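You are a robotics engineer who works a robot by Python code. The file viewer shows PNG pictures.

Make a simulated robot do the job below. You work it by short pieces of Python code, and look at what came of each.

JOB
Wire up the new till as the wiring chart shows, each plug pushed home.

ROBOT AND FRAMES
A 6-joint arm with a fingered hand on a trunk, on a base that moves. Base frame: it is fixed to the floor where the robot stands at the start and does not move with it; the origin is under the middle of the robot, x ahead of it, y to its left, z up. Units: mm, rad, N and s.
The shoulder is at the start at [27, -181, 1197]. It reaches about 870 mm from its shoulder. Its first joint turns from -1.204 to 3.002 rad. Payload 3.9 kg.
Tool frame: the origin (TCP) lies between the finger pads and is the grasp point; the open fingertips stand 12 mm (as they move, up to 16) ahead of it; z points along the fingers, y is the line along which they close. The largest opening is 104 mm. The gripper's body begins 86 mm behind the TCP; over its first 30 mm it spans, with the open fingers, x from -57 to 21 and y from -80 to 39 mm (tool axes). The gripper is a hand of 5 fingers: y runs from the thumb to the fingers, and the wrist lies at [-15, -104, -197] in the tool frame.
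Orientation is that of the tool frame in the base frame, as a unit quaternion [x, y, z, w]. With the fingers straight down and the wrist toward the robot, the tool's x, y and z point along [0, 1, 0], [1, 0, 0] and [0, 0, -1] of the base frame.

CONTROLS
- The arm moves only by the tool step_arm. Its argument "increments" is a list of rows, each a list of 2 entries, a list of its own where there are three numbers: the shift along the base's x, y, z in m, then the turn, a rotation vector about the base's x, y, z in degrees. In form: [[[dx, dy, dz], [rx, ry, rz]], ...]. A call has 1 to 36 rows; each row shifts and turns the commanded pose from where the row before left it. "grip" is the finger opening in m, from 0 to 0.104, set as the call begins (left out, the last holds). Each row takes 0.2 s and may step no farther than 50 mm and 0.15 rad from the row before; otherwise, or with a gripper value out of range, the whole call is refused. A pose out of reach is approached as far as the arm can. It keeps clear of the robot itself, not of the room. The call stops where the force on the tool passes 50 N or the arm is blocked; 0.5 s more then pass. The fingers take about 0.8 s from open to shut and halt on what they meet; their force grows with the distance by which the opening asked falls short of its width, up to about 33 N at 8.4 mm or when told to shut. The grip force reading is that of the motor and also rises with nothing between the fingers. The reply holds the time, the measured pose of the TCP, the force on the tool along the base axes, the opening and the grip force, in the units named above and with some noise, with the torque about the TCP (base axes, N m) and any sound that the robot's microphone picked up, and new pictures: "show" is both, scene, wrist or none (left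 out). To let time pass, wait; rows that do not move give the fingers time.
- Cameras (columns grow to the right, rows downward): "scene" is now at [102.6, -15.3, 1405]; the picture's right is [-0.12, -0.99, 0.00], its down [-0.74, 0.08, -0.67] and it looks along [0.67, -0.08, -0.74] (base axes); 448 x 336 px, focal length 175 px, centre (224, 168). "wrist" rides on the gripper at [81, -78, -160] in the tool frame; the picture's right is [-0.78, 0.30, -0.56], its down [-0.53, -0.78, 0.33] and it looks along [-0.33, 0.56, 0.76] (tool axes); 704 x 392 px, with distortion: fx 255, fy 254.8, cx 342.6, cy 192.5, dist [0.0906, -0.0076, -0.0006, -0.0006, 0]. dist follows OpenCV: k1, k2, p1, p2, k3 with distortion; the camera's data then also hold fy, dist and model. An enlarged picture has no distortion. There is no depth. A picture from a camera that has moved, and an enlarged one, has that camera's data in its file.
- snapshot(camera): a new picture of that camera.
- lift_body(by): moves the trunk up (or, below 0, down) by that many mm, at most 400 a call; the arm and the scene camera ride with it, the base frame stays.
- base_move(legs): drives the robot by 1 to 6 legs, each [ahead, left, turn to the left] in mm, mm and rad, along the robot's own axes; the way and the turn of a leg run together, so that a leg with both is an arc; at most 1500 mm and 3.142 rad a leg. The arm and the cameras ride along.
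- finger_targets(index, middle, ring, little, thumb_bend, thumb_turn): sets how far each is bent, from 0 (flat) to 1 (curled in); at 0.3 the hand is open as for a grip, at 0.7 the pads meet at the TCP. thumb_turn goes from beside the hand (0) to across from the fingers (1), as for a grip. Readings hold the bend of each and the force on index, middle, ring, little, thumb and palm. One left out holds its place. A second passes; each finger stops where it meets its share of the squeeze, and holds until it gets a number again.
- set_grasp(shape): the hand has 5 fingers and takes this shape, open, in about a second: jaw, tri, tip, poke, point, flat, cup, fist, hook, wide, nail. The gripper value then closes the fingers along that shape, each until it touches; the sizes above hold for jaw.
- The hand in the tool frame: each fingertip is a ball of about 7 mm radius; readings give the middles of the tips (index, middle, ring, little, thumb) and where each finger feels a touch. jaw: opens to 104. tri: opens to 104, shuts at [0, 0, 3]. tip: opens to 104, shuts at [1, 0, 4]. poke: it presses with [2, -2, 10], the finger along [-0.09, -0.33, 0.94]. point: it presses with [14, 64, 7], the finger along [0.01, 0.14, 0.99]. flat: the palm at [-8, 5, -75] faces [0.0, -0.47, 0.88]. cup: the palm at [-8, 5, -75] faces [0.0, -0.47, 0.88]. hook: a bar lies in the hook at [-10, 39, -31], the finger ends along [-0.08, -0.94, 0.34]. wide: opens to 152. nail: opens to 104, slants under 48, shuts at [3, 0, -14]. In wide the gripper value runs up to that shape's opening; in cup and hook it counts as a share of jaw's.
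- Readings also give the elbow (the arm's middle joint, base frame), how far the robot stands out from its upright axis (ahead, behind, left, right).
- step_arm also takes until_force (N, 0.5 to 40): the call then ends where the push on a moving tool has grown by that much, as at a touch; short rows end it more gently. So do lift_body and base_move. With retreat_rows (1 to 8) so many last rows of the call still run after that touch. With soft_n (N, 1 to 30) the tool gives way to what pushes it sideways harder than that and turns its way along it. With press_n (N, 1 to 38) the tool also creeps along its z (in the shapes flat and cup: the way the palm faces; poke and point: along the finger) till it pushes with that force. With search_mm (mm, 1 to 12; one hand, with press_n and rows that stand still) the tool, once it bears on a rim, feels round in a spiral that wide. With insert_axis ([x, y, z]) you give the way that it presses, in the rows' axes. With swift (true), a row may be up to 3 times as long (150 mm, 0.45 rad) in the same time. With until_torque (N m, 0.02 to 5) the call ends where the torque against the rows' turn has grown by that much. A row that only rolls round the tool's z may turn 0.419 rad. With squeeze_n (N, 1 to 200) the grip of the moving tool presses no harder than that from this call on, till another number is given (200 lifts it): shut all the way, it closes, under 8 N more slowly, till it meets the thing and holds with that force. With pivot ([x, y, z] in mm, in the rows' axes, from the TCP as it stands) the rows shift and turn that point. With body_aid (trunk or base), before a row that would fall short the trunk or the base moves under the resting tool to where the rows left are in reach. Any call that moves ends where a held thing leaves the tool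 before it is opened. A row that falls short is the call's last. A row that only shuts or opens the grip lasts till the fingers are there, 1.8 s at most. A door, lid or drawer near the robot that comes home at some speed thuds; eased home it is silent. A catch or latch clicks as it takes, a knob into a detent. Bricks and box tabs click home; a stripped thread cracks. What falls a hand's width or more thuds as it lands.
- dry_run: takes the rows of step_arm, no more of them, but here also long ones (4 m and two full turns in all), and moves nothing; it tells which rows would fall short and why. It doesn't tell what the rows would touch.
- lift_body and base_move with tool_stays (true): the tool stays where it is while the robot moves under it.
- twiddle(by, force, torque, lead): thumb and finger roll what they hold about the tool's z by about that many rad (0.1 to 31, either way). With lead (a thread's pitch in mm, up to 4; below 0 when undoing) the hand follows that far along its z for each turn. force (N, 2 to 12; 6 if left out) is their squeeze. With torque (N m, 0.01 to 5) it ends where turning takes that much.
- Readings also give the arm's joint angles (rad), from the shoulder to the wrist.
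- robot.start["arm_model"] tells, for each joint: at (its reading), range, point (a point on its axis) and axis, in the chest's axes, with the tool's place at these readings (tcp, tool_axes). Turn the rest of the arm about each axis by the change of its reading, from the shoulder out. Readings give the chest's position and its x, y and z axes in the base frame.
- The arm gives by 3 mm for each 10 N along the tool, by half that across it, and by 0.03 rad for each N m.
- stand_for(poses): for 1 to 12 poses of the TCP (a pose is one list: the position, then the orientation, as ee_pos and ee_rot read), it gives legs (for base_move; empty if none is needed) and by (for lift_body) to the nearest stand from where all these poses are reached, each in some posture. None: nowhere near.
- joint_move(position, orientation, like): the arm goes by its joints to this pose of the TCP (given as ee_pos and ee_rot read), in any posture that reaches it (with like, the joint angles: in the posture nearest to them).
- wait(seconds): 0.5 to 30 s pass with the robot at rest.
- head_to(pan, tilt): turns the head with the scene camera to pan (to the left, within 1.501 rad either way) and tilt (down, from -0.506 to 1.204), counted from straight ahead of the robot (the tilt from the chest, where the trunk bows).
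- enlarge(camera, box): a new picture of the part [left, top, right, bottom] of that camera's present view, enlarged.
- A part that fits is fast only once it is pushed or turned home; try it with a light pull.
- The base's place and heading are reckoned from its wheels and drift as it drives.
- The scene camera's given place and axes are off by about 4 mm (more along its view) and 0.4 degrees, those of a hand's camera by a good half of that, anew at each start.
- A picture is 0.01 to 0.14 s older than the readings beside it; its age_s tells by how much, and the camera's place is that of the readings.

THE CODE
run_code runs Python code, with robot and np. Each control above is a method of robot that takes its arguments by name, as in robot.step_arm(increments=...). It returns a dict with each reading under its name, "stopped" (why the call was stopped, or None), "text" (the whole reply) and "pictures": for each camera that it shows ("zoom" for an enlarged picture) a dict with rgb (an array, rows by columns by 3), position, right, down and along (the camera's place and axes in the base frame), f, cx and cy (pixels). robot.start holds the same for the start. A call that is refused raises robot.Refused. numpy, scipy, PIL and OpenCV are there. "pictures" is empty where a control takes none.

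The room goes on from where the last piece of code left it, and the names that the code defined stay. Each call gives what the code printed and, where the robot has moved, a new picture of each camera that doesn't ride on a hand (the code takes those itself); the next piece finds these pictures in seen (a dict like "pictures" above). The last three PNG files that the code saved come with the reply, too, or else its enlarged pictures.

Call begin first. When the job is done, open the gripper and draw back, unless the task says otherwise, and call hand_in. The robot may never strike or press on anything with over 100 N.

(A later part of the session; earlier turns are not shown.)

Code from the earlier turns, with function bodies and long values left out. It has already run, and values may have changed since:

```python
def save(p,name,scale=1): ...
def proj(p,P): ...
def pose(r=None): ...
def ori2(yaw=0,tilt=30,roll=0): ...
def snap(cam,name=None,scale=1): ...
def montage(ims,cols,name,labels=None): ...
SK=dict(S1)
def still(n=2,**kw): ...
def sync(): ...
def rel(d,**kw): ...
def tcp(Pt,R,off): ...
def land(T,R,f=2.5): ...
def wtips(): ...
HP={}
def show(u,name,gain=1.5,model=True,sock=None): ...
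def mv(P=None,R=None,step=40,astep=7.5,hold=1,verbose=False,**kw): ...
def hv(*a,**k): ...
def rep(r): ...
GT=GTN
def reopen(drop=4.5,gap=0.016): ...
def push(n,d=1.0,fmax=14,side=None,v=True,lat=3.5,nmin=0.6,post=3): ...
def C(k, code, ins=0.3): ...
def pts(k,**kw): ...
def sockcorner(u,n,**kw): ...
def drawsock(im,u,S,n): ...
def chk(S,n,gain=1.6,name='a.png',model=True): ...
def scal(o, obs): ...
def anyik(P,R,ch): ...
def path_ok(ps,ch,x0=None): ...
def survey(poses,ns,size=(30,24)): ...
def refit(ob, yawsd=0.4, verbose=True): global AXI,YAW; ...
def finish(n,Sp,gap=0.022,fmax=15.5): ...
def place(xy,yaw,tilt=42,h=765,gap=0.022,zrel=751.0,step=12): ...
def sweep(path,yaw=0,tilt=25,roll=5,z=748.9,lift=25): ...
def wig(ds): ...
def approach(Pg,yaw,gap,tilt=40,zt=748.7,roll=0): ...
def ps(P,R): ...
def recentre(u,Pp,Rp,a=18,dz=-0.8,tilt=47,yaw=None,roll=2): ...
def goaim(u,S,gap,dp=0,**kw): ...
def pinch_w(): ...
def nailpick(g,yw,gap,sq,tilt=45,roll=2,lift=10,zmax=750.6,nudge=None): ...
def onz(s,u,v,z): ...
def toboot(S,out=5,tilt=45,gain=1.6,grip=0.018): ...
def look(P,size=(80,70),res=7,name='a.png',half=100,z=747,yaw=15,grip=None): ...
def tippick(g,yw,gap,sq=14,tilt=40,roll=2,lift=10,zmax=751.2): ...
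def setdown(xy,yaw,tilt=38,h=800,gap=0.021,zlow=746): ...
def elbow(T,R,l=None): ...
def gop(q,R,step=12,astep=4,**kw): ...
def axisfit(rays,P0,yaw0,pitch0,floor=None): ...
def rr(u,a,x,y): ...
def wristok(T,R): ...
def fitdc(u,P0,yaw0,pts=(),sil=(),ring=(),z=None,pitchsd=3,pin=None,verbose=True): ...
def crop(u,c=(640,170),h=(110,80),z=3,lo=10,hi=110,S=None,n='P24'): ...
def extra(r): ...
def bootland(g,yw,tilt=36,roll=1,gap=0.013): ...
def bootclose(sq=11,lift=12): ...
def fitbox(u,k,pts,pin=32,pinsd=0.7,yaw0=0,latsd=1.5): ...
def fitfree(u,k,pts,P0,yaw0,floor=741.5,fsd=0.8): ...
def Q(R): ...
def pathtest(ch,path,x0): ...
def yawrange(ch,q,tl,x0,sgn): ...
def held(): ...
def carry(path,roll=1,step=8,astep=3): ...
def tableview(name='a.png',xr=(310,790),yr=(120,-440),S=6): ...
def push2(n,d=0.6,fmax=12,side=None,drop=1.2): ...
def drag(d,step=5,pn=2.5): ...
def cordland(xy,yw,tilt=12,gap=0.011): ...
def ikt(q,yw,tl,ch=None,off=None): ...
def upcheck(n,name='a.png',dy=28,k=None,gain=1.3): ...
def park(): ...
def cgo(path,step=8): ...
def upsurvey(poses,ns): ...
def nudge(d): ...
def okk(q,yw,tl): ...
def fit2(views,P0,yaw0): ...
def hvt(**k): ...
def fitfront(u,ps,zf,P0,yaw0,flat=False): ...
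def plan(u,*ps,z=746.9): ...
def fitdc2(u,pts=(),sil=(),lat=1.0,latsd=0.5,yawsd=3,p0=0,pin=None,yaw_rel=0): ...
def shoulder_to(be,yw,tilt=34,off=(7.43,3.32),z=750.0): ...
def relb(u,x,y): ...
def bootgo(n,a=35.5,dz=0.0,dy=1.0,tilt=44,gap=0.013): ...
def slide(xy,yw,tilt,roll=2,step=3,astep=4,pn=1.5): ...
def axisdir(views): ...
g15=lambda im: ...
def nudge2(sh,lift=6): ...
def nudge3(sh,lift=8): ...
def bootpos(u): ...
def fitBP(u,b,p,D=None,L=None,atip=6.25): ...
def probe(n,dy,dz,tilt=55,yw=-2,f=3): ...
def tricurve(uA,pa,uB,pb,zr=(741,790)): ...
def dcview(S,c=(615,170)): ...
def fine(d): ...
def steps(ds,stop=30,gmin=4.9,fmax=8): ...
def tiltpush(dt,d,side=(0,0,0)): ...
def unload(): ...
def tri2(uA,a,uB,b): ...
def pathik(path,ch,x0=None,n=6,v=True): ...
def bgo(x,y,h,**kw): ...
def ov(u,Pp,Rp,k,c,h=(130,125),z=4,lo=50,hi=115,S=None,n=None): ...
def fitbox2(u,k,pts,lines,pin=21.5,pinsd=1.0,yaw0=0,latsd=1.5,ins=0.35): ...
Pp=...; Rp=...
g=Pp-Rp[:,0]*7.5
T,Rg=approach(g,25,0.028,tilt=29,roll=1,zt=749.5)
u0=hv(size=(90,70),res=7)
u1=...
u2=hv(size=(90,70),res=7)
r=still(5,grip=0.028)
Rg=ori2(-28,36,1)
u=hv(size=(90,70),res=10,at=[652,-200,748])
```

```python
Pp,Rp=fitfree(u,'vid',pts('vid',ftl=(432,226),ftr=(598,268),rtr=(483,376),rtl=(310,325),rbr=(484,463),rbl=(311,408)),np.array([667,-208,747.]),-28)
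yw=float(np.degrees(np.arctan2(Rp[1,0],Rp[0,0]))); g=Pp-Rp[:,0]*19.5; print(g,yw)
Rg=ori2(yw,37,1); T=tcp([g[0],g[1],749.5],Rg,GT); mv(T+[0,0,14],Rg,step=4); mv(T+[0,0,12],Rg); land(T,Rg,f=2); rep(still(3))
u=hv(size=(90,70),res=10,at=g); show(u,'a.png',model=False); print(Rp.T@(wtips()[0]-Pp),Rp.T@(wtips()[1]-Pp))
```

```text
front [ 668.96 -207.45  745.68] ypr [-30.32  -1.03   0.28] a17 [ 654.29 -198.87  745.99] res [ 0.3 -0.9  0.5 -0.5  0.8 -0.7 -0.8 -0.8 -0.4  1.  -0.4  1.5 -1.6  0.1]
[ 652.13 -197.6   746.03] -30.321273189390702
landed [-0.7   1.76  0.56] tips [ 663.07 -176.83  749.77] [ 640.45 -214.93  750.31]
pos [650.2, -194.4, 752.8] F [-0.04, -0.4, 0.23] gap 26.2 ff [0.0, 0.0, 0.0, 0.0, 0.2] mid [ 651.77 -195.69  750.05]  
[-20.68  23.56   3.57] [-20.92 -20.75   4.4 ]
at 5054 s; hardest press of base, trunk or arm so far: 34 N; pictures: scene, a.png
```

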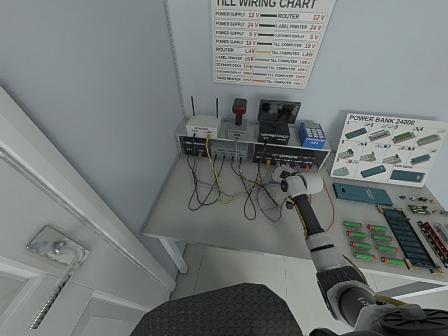

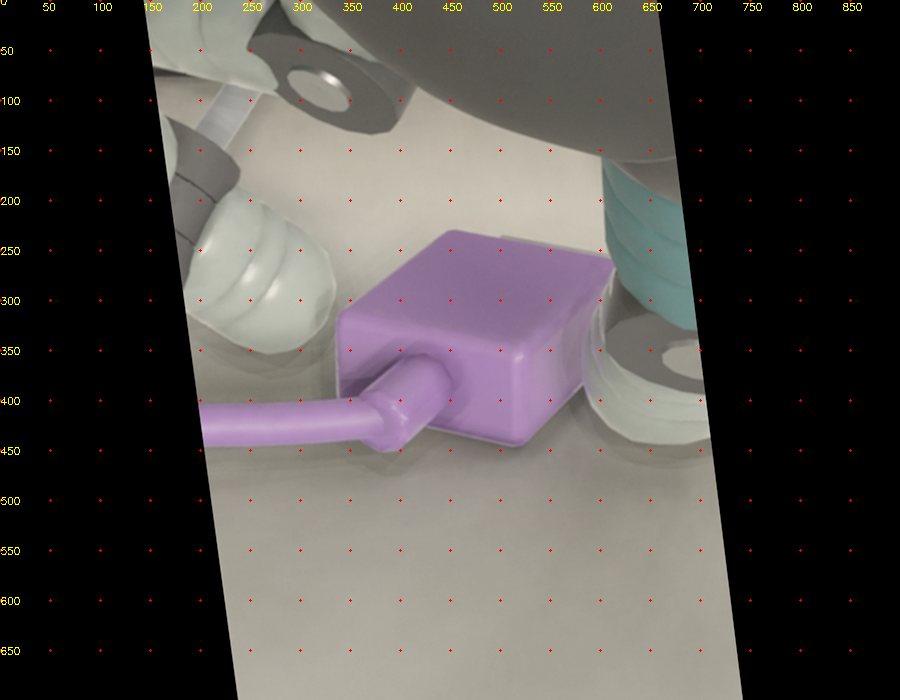

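```python
r=still(4,press_n=2.0,insert_axis=[0,0,-1]); rep(r)
r=still(7,grip=0.0,squeeze_n=13,press_n=1.5,insert_axis=[0,0,-1]); rep(r); sync(); u0=hv(size=(80,56),res=10)
r=rel([0,0,12],step=3); rep(r); u=hv(size=(80,56),res=10); montage([show(x,None,model=False) for x in (u0,u)],2,'a.png')
```

```text
pos [650.8, -195.7, 752.0] F [-0.16, 0.18, 1.69] gap 29.4 ff [1.1, 0.0, 0.0, 0.0, 0.7] mid [ 652.15 -196.63  749.66] touch: [[2.9, 24.2, 12.8], -, -, -, [2.8, -24.7, 12.3]] 
pos [648.8, -196.8, 750.5] F [0.09, -0.12, 1.35] gap 16.5 ff [6.7, 0.0, 0.0, 0.1, 6.7] mid [ 649.11 -200.25  747.54] touch: [[1.2, 9.2, 5.0], -, -, -, [0.3, -14.2, 3.8]] 
pos [649.7, -196.2, 763.5] F [1.3, -1.1, -0.3] gap 15.8 ff [6.0, 0.0, 0.0, 0.0, 6.1] mid [ 650.18 -199.45  760.5 ] touch: [[0.7, 7.5, 4.6], -, -, -, [-0.2, -13.1, 2.8]]
at 5059 s; hardest press of base, trunk or arm so far: 34 N; pictures: scene, a.png
```

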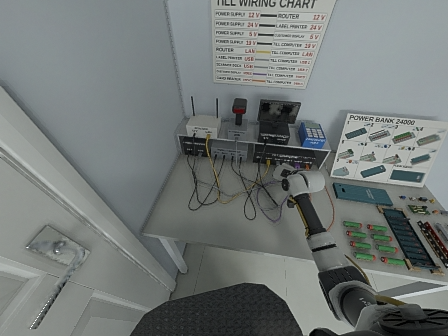

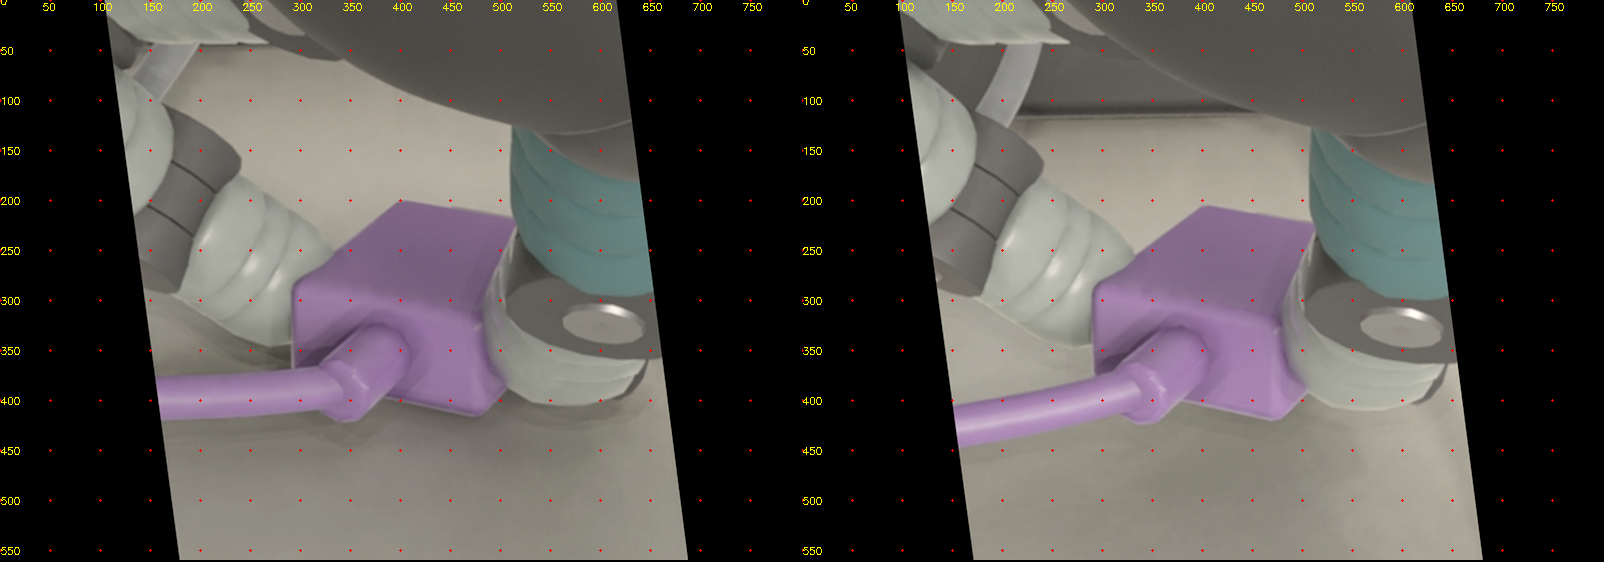

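```python
r=still(5,grip=0.0,squeeze_n=14); rep(r)
ok=carry([((662,-198,785),-30,37),((675,-196,815),-28,38),((682,-196,845),-22,39)],step=6); print(ok); rep(still(3))
p=snap('wrist','c.png',2); tableview('b.png')
```

```text
pos [649.6, -196.3, 763.1] F [-0.12, 0.17, 0.02] gap 15.8 ff [5.9, 0.1, 0.0, 0.1, 6.1] mid [ 650.07 -199.54  760.1 ] touch: [[1.2, 8.5, 4.0], -, -, -, [0.6, -13.3, 2.9]] 
(662, -198, 785) -30 gap 15.9 6.0 6.0 [0.5, -0.3, -0.3] 
(675, -196, 815) -28 gap 16.0 6.3 6.4 [-0.1, 0.0, 0.5] 
(682, -196, 845) -22 gap 16.0 6.4 6.3 [0.0, -0.8, 0.3] 
True
pos [682.4, -195.5, 847.4] F [-0.11, 0.09, -0.58] gap 15.6 ff [6.0, 0.0, 0.1, 0.0, 6.0] mid [ 684.13 -198.38  845.29] touch: [[-0.2, 8.2, 3.3], -, -, -, [-0.6, -11.5, 3.0]]
at 5065 s; hardest press of base, trunk or arm so far: 34 N; pictures: scene, c.png, b.png
```

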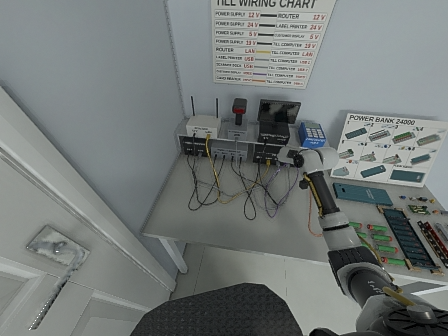

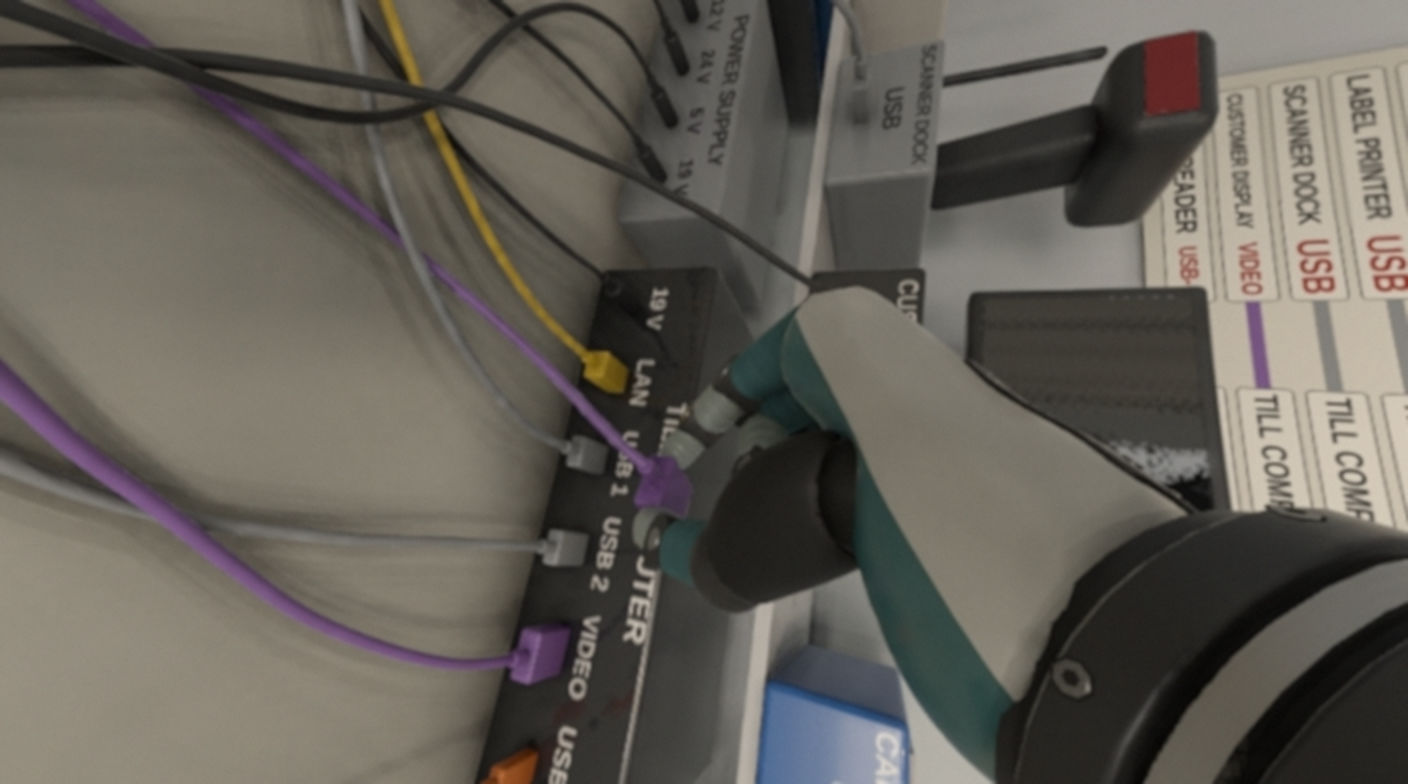

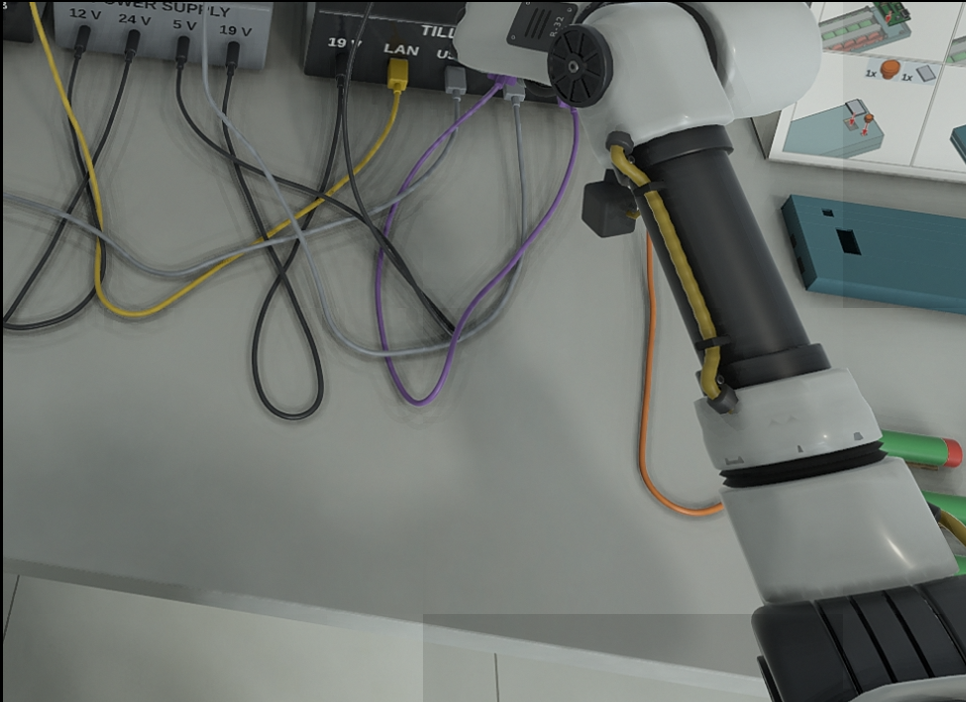

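```python
u=hv(size=(70,56),res=12); i0=show(u,None,model=False)
ok=carry([((690,-192,880),-15,41),((700,-178,897),-6,42),((706,-168,897),-3,42)],step=6); print(ok); rep(still(3))
u=hv(size=(70,56),res=12); im=show(u,None,model=False); drawsock(im,u,SK['DVID'],'DVID'); montage([i0,im],2,'a.png'); p=snap('wrist','c.png',2)
```

```text
(690, -192, 880) -15 gap 15.6 6.0 6.0 [0.1, -0.4, -0.4] 
(700, -178, 897) -6 gap 15.6 5.9 6.0 [0.0, 0.3, -0.5] 
(706, -168, 897) -3 gap 15.6 6.1 6.0 [-0.7, -0.7, -0.6] 
True
pos [704.0, -166.0, 900.1] F [-0.22, -0.33, -0.27] gap 13.3 ff [5.8, 0.1, 0.0, 0.1, 5.9] mid [ 706.56 -167.52  896.99] touch: [[0.2, 8.9, 5.0], -, -, -, [1.1, -11.9, 2.8]]
at 5071 s; hardest press of base, trunk or arm so far: 34 N; pictures: scene, a.png, c.png
```

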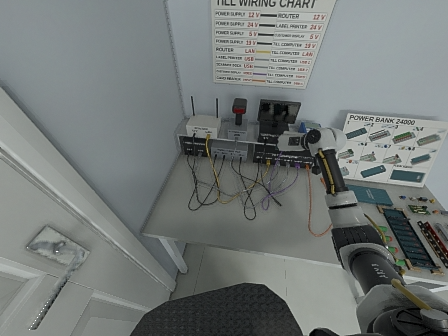

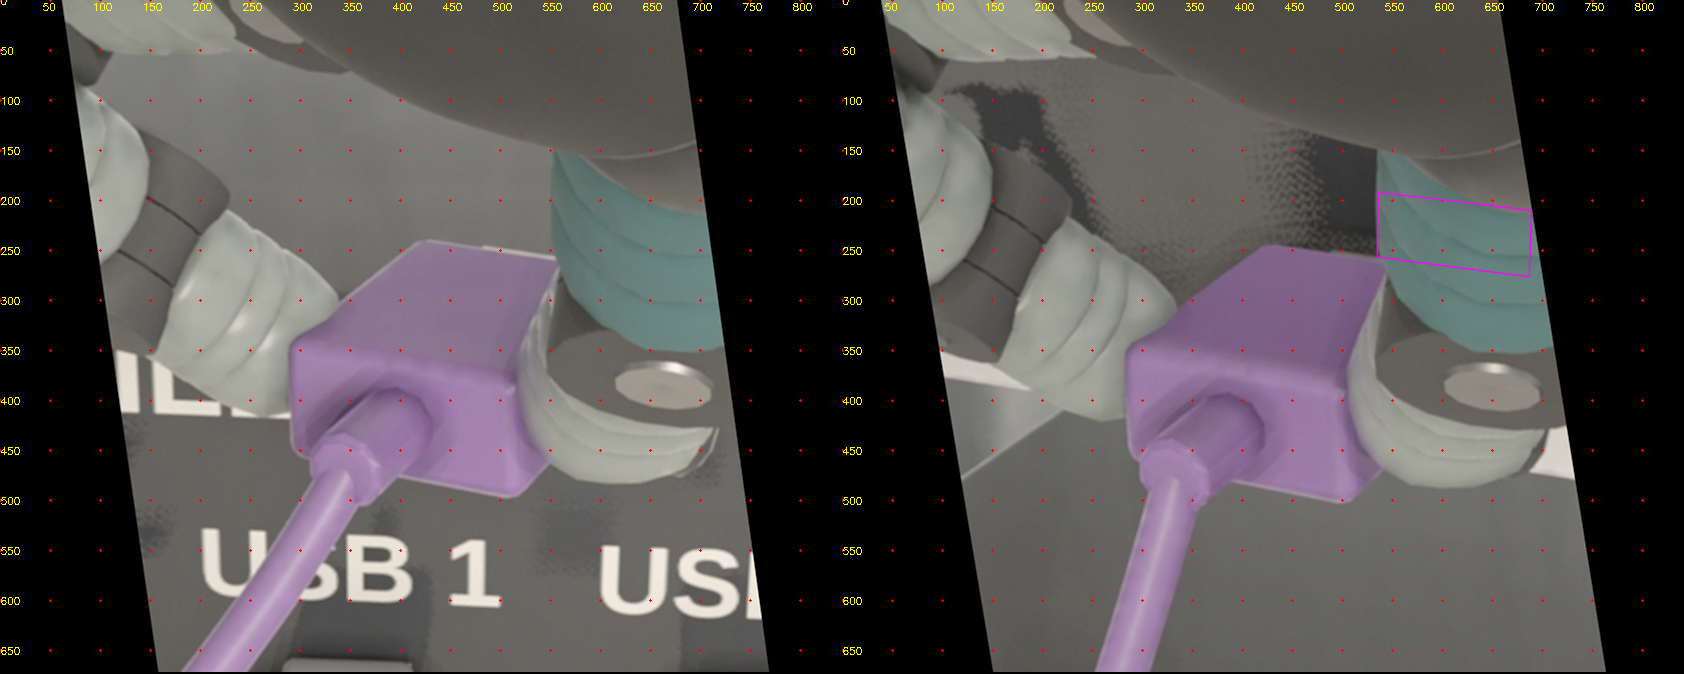

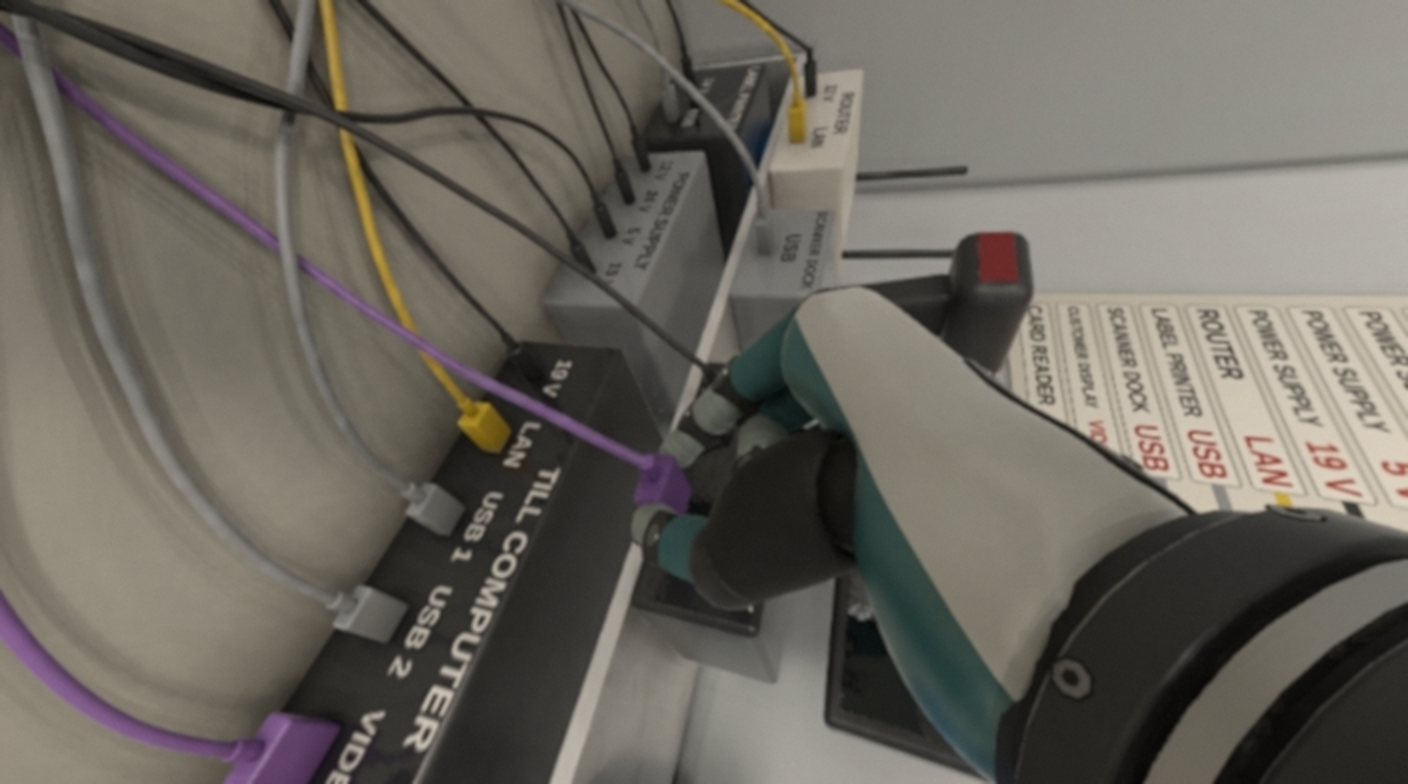

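```python
r=still(5,grip=0.0,squeeze_n=18); rep(r)
u=hv(size=(70,56),res=12); save(dict(rgb=crop(u,c=(420,370),h=(160,150),z=3,lo=20,hi=170)),'a.png')
```

```text
pos [704.0, -166.0, 900.1] F [0.16, 0.24, -0.17] gap 14.3 ff [8.0, 0.1, 0.1, 0.0, 7.8] mid [ 705.52 -168.92  897.44] touch: [[0.1, 8.2, 4.1], -, -, -, [-1.3, -12.3, 2.4]]
at 5073 s; hardest press of base, trunk or arm so far: 34 N; pictures: scene, a.png
```

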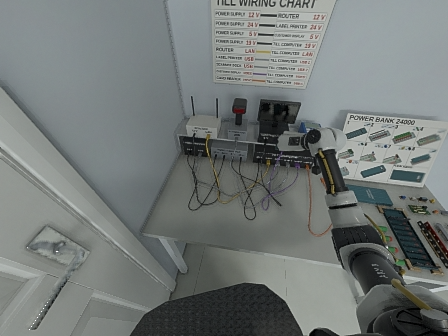

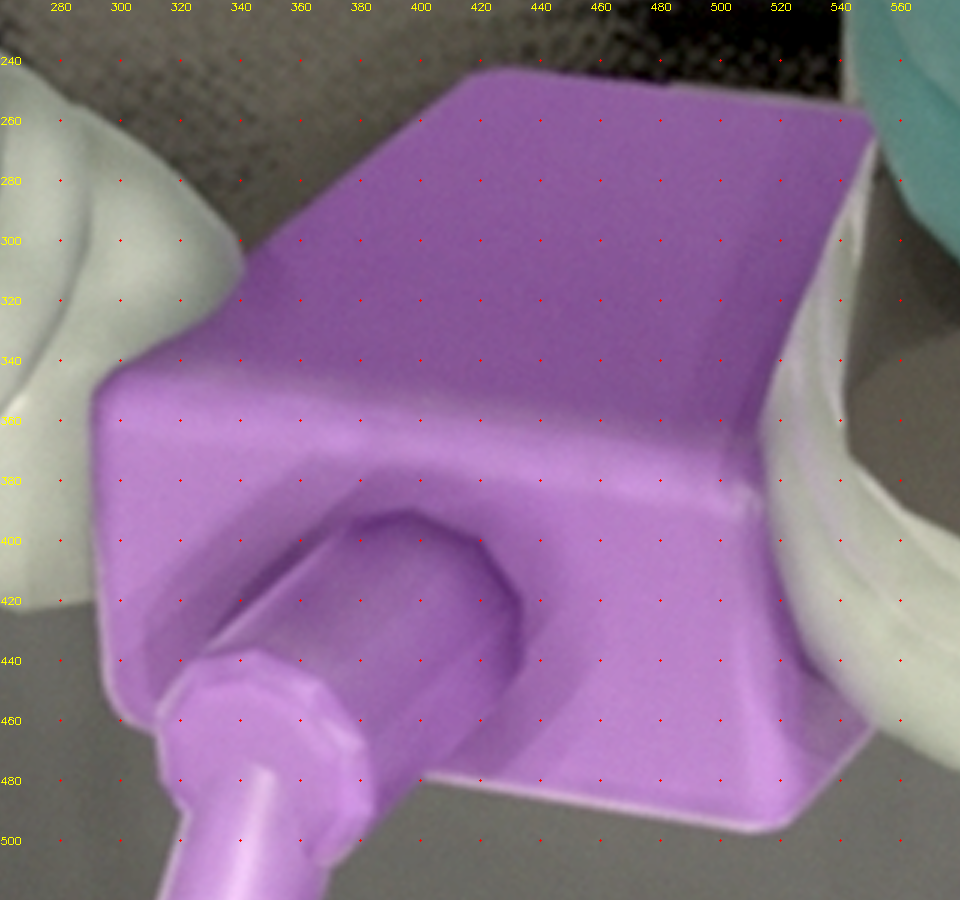

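```python
Pp,Rp=fitbox2(u,'vid',pts('vid',ftl=(420,243),rtl=(293,348),rtr=(511,380),rbr=(517,497),rbl=(297,459),Ttl=(486,249),boot=(348,474),base=(397,428)),[('rbl','rbr',[(402,479),(508,496)]),('ftl','ftr',[(430,243.5),(480,249)])],pin=19.5,pinsd=1.2)
i0=ov(u,Pp,Rp,'vid',(420,370),h=(160,150),z=3,lo=20,hi=170)
r=goaim(u,SK['DVID']+[0,-5,-2],6); rep(r)
u=hv(size=(70,56),res=12); P,R=u['tool']; Pp,Rp=P+R@HP['P'],R@HP['R']; print(Pp+Rp[:,0]*9-SK['DVID'])
montage([i0,ov(u,Pp,Rp,'vid',(440,310),h=(160,150),z=3,lo=10,hi=150,S=SK['DVID'],n='DVID')],2,'a.png')
```

```text
plug front [ 726.22 -171.06  895.56] ypr [-2.5   3.89 -0.77] pinch in plug [-20.54   0.2    3.49] res [-0.8 -0.1 -1.4 -0.3  1.1 -0.3  0.4  0.5 -0.4  0.9  1.  -0.5 -0.5  0.2  0.8 -1.1 -0.1 -0.1 -0.6 -0.3 -0.9 -0.5 -0.1 -0.3 -0.2]
pos [722.4, -170.0, 898.4] F [0.6, -0.4, -1.1] gap 14.3 ff [7.9, 0.1, 0.0, 0.0, 7.9] mid [ 723.78 -172.87  895.61] touch: [[0.6, 8.9, 4.4], -, -, -, [-1.2, -11.5, 2.8]] 
[-5.15 -4.76 -1.57]
at 5074 s; hardest press of base, trunk or arm so far: 34 N; pictures: scene, a.png
```

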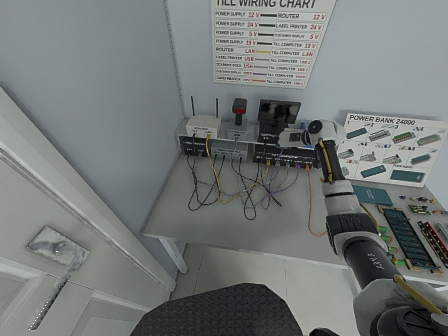

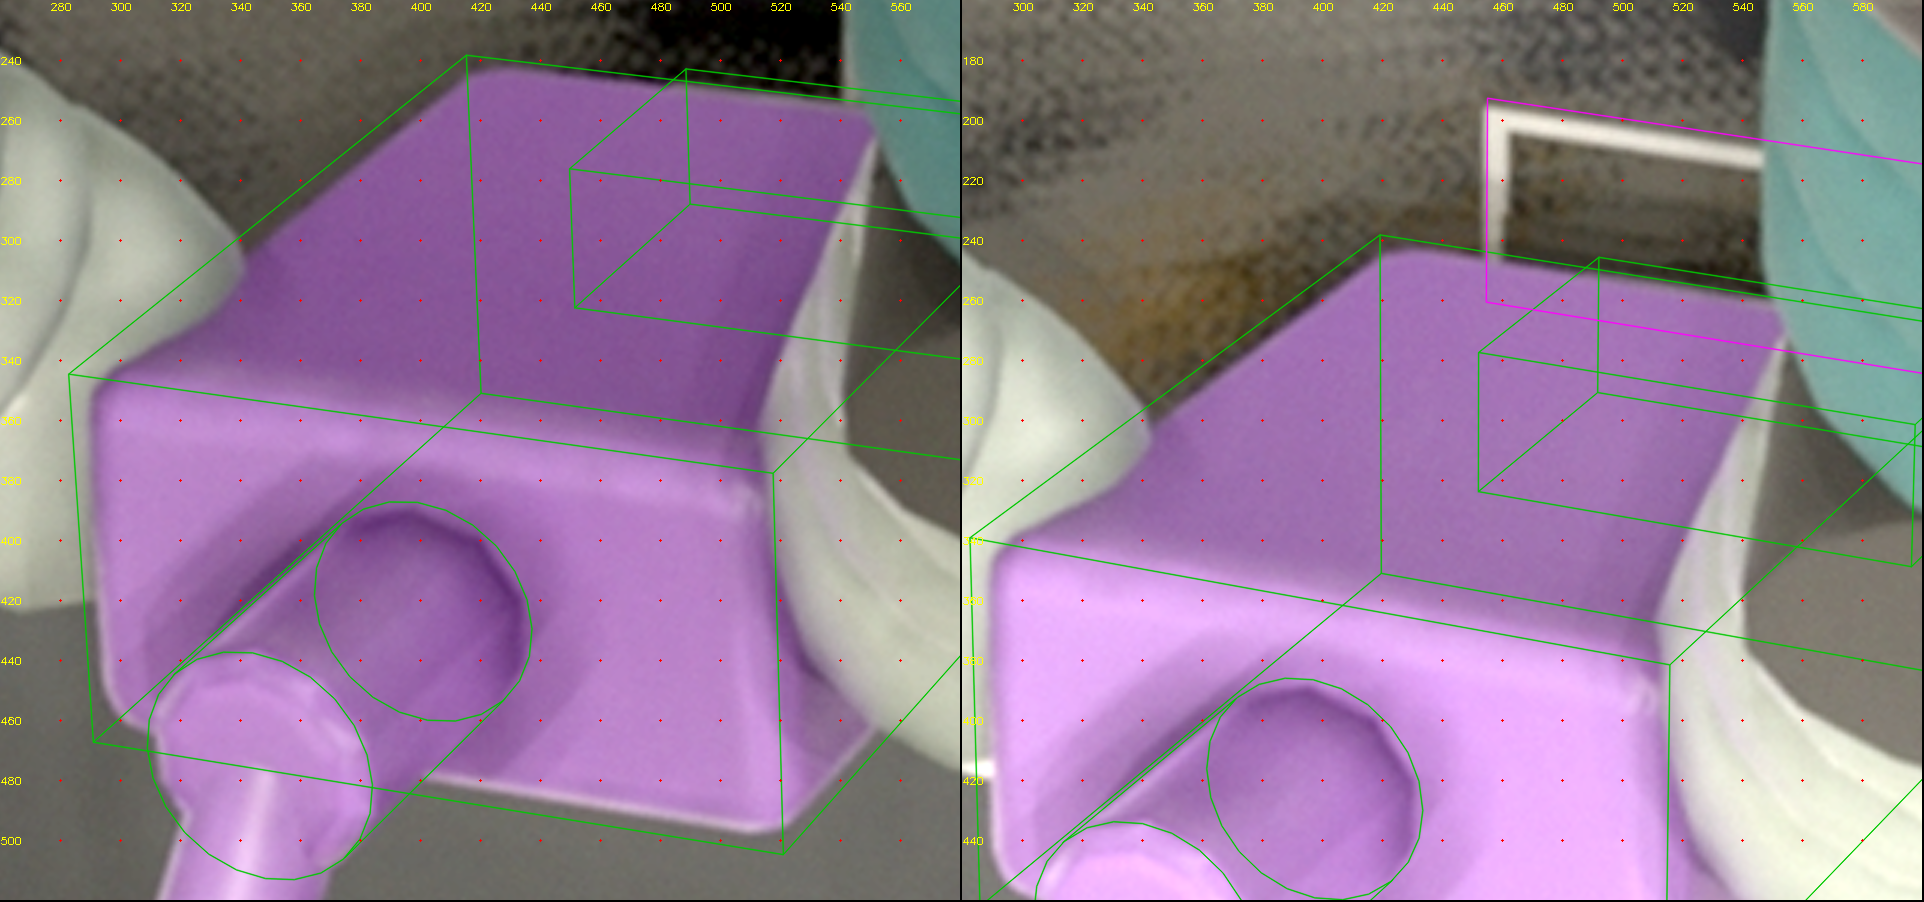

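```python
S=sockcorner(u,'DVID',tl=(455,195))
r=goaim(u,S+[0,0,-0.3],3); rep(r)
P,R=pose(); print('tip rel',P+R@(HP['P']+HP['R']@[9,0,0])-S)
sn=push(8,d=1.0,fmax=5); P,R=pose(); print('tip rel',P+R@(HP['P']+HP['R']@[9,0,0])-S)
u=hv(size=(70,56),res=12); P,R=u['tool']; Pp,Rp=P+R@HP['P'],R@HP['R']
save(dict(rgb=ov(u,Pp,Rp,'vid',(430,350),h=(160,160),z=3,lo=10,hi=170,S=S,n='DVID')),'a.png')
```

```text
socket [[ 0.   -0.08 -0.24]]
pos [722.8, -165.5, 899.8] F [0.0, 0.5, 0.0] gap 14.3 ff [7.8, 0.1, 0.0, 0.1, 7.9] mid [ 724.14 -168.38  897.  ] touch: [[0.7, 8.2, 4.0], -, -, -, [-0.2, -12.2, 3.1]] 
tip rel [-3.81 -0.1   0.03]
1: x723 F(0.0 -0.0 0.2) N8/8 | 2: x725 F(0.1 -0.1 -0.5) N8/8 | 3: x726 F(-0.3 -0.2 -0.4) N8/8 | 4: x728 F(0.3 0.1 -0.1) N8/8 | 5: x728 F(0.0 -0.1 -0.1) N8/8 | 6: x730 F(-0.8 0.0 -0.1) N8/8 | 7: x730 F(-1.7 -0.0 -0.3) N8/8 | 8: x730 F(-1.8 -0.7 0.1) N9/10
tip rel [ 3.31 -0.06 -0.54]
at 5083 s; hardest press of base, trunk or arm so far: 34 N; pictures: scene, a.png
```

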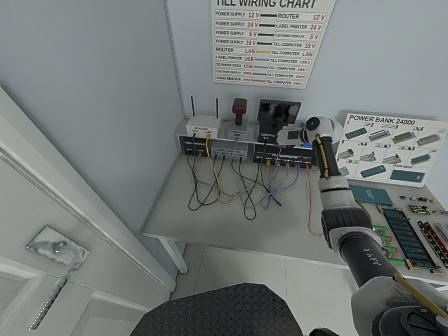

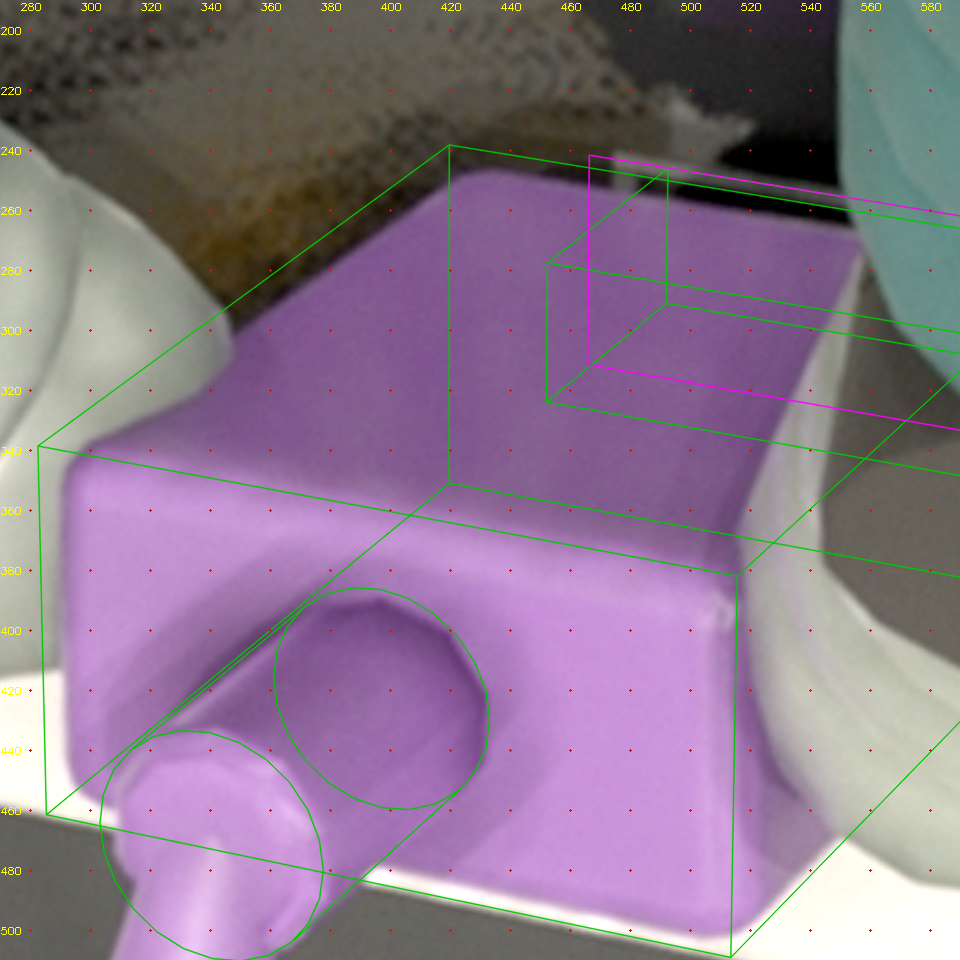

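```python
sn=push(8,d=1.0,fmax=7); P,R=pose(); print('tip rel',P+R@(HP['P']+HP['R']@[9,0,0])-S)
u=hv(size=(70,56),res=12); P,R=u['tool']; Pp,Rp=P+R@HP['P'],R@HP['R']
save(dict(rgb=ov(u,Pp,Rp,'vid',(430,350),h=(160,160),z=3,lo=10,hi=170,S=S,n='DVID')),'a.png')
```

```text
1: x731 F(-2.8 -0.2 0.2) N17/17 | 2: x731 F(-3.8 -0.3 0.1) N17/17 | 3: x731 F(-5.9 0.4 0.6) N17/18 | 4: x732 F(-6.7 -0.3 0.4) N17/18 | 5: x734 F(-8.0 0.1 0.6) N18/18
tip rel [ 7.1  -0.25  1.15]
at 5088 s; hardest press of base, trunk or arm so far: 34 N; pictures: scene, a.png
```

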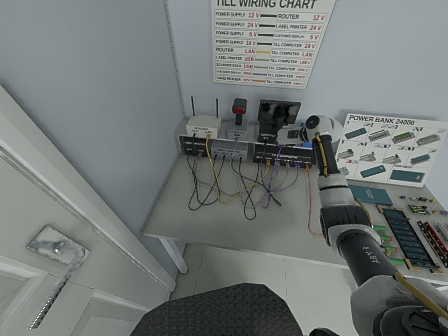

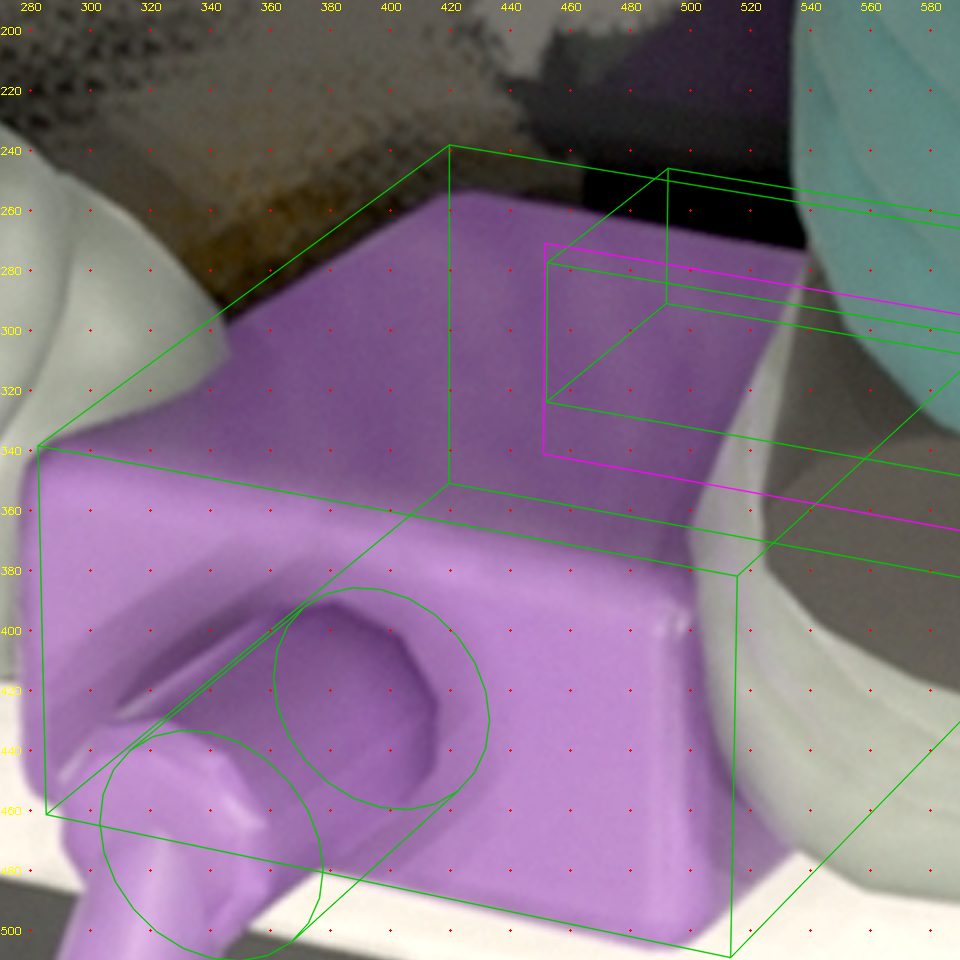

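```python
sn=push(9,d=0.9,fmax=13); P,R=pose(); print(sn,'tip rel',P+R@(HP['P']+HP['R']@[9,0,0])-S,pinch_w()-S)
u=hv(size=(70,56),res=12); P,R=u['tool']; Pp,Rp=P+R@HP['P'],R@HP['R']
save(dict(rgb=ov(u,Pp,Rp,'vid',(410,370),h=(170,170),z=3,lo=10,hi=170,S=S,n='DVID')),'a.png')
```

```text
1: x734 F(-9.0 0.5 0.9) N18/18 | 2: x734 F(-8.8 0.8 1.1) N18/18 | 3: x735 F(-10.2 -0.1 1.2) N18/19 | 4: x735 F(-11.5 0.2 1.3) N18/19 | 5: x737 F(-9.3 -0.3 0.7) N18/19 ['heard: snap'] | 6: x739 F(-9.7 -0.1 0.6) N18/19 | 7: x739 F(-10.6 -0.5 1.4) N18/19 | 8: x739 F(-11.7 -1.5 1.7) N18/20
True tip rel [12.49  0.5   0.23] [-17.05   2.02   3.76]
at 5096 s; hardest press of base, trunk or arm so far: 34 N; pictures: scene, a.png
```

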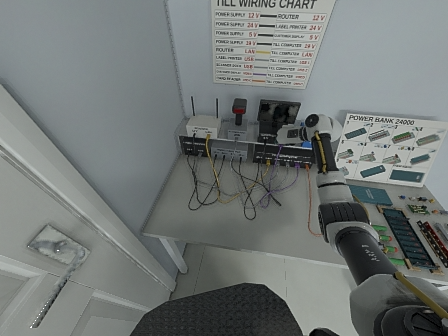

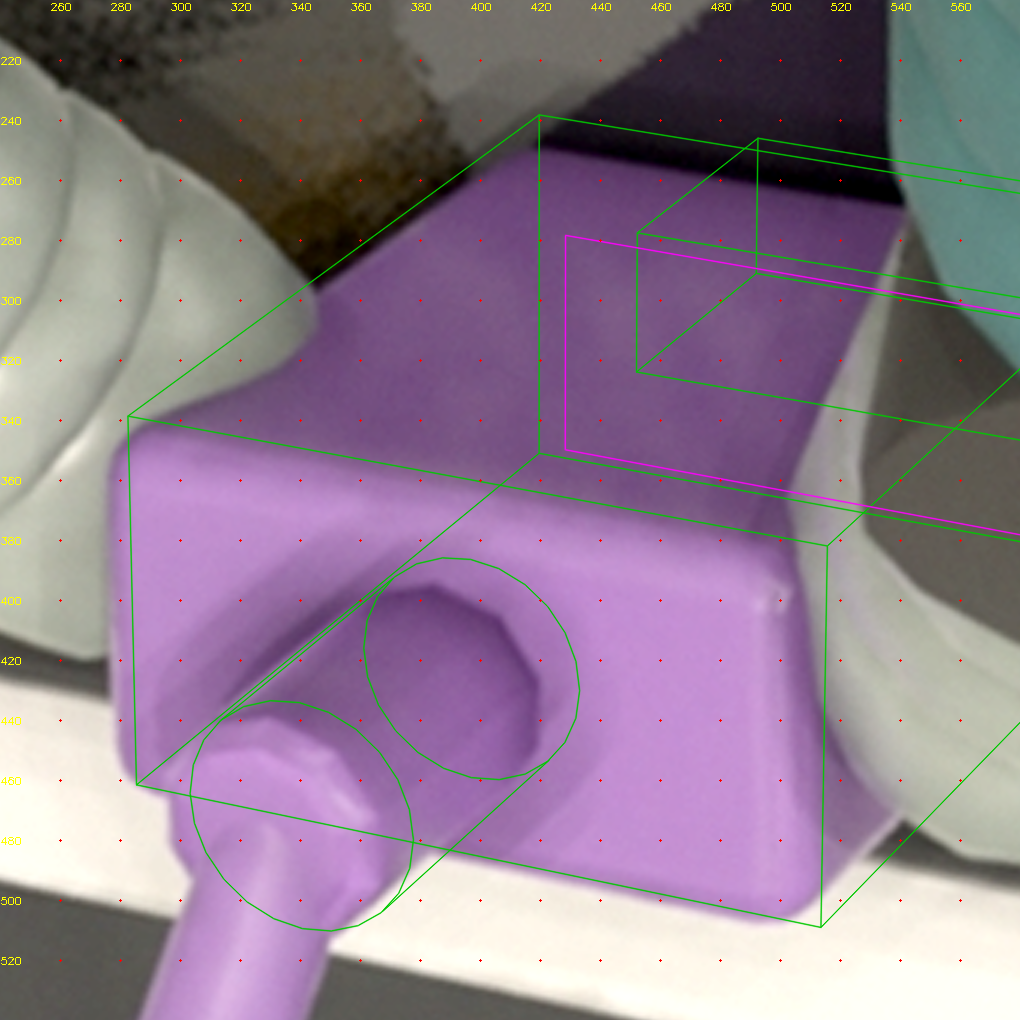

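```python
unload()
r=still(5,grip=0.030); rep(r); sync(); rel([-3,0,6],step=3); rel([-12,0,28],step=10)
im=upcheck('DVID',None,k='vid',dy=22); p=snap('wrist','c.png',2); save(dict(rgb=im),'a.png')
```

```text
unloaded [-0.28, -2.2, -1.09]
pos [736.3, -164.8, 900.6] F [0.04, -0.4, -0.48] gap 28.9 ff [0.0, 0.0, 0.1, 0.0, 0.1] mid [ 738.34 -164.7   897.57]
at 5106 s; hardest press of base, trunk or arm so far: 34 N; pictures: scene, c.png, a.png
```

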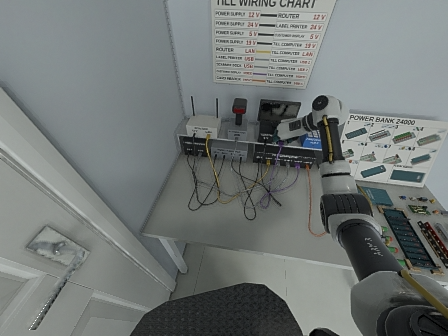

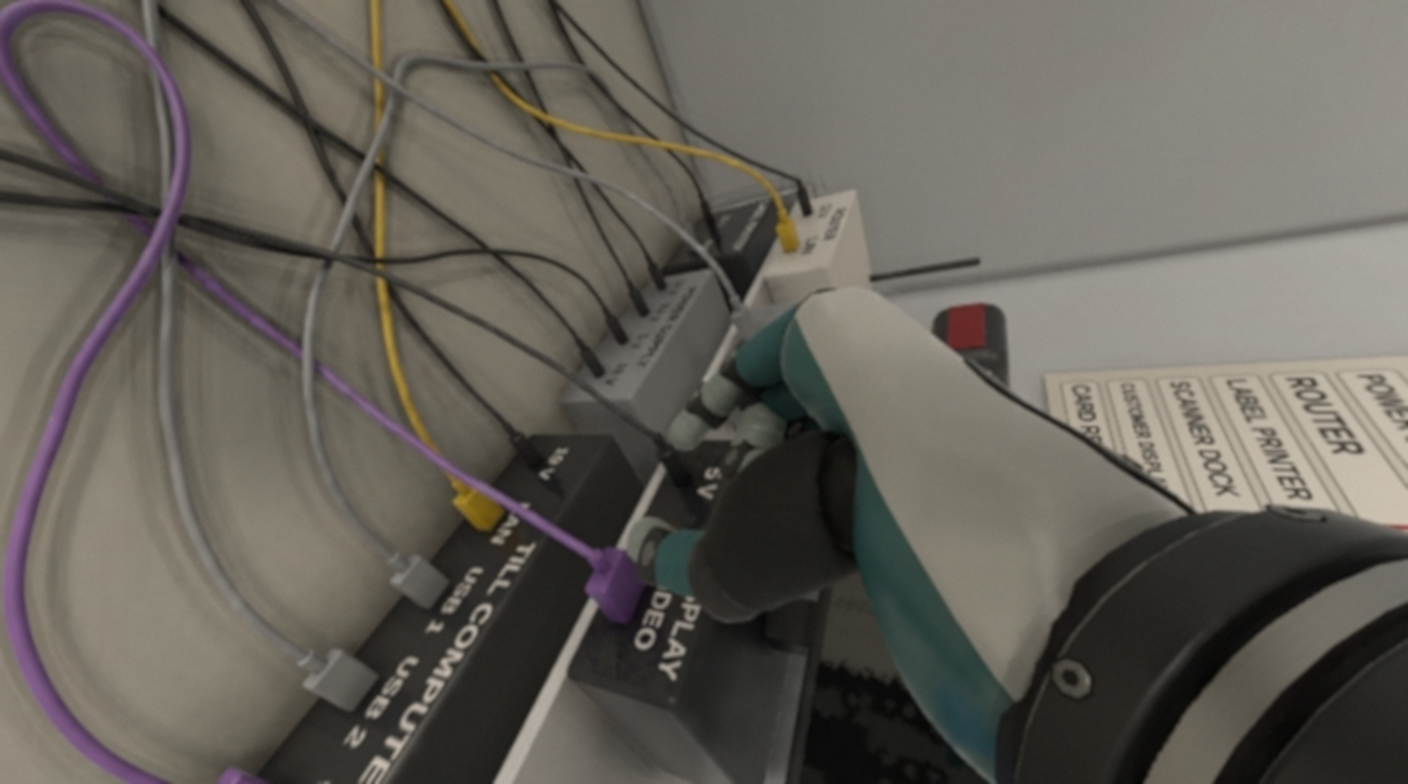

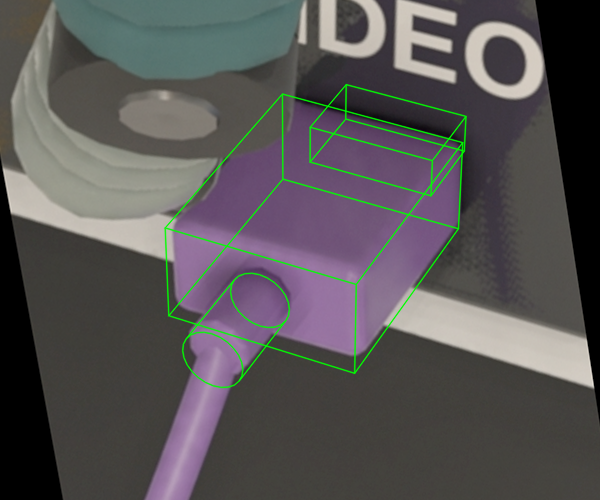

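```python
ok=cgo([((685,-200,965),0,28),((670,-280,960),-5,28)],step=20)
ob=upsurvey([((670,-280,960),-5,28),((690,-285,935),5,32),((700,-300,925),0,40),((665,-335,945),-15,32),((695,-275,940),15,30)],['CUSBC'])
print([(n,np.round(uv-proj(z,SK[n])[0],1)) for n,z,uv in ob])
u=hv(size=(70,56),res=10,at=SK['CUSBC']); im=show(u,None,model=False); drawsock(im,u,SK['CUSBC'],'CUSBC'); save(dict(rgb=im),'a.png'); tableview('b.png')
```

```text
(685, -200, 965) [0.0, -0.9, -0.2] 
(670, -280, 960) [0.4, 0.0, -0.3] 
[('CUSBC', array([-1.9,  8.5])), ('CUSBC', array([-3.1, 14.6])), ('CUSBC', array([-2.6,  9. ])), ('CUSBC', array([-2.9, 23.2]))]
at 5118 s; hardest press of base, trunk or arm so far: 34 N; pictures: scene, a.png, b.png
```

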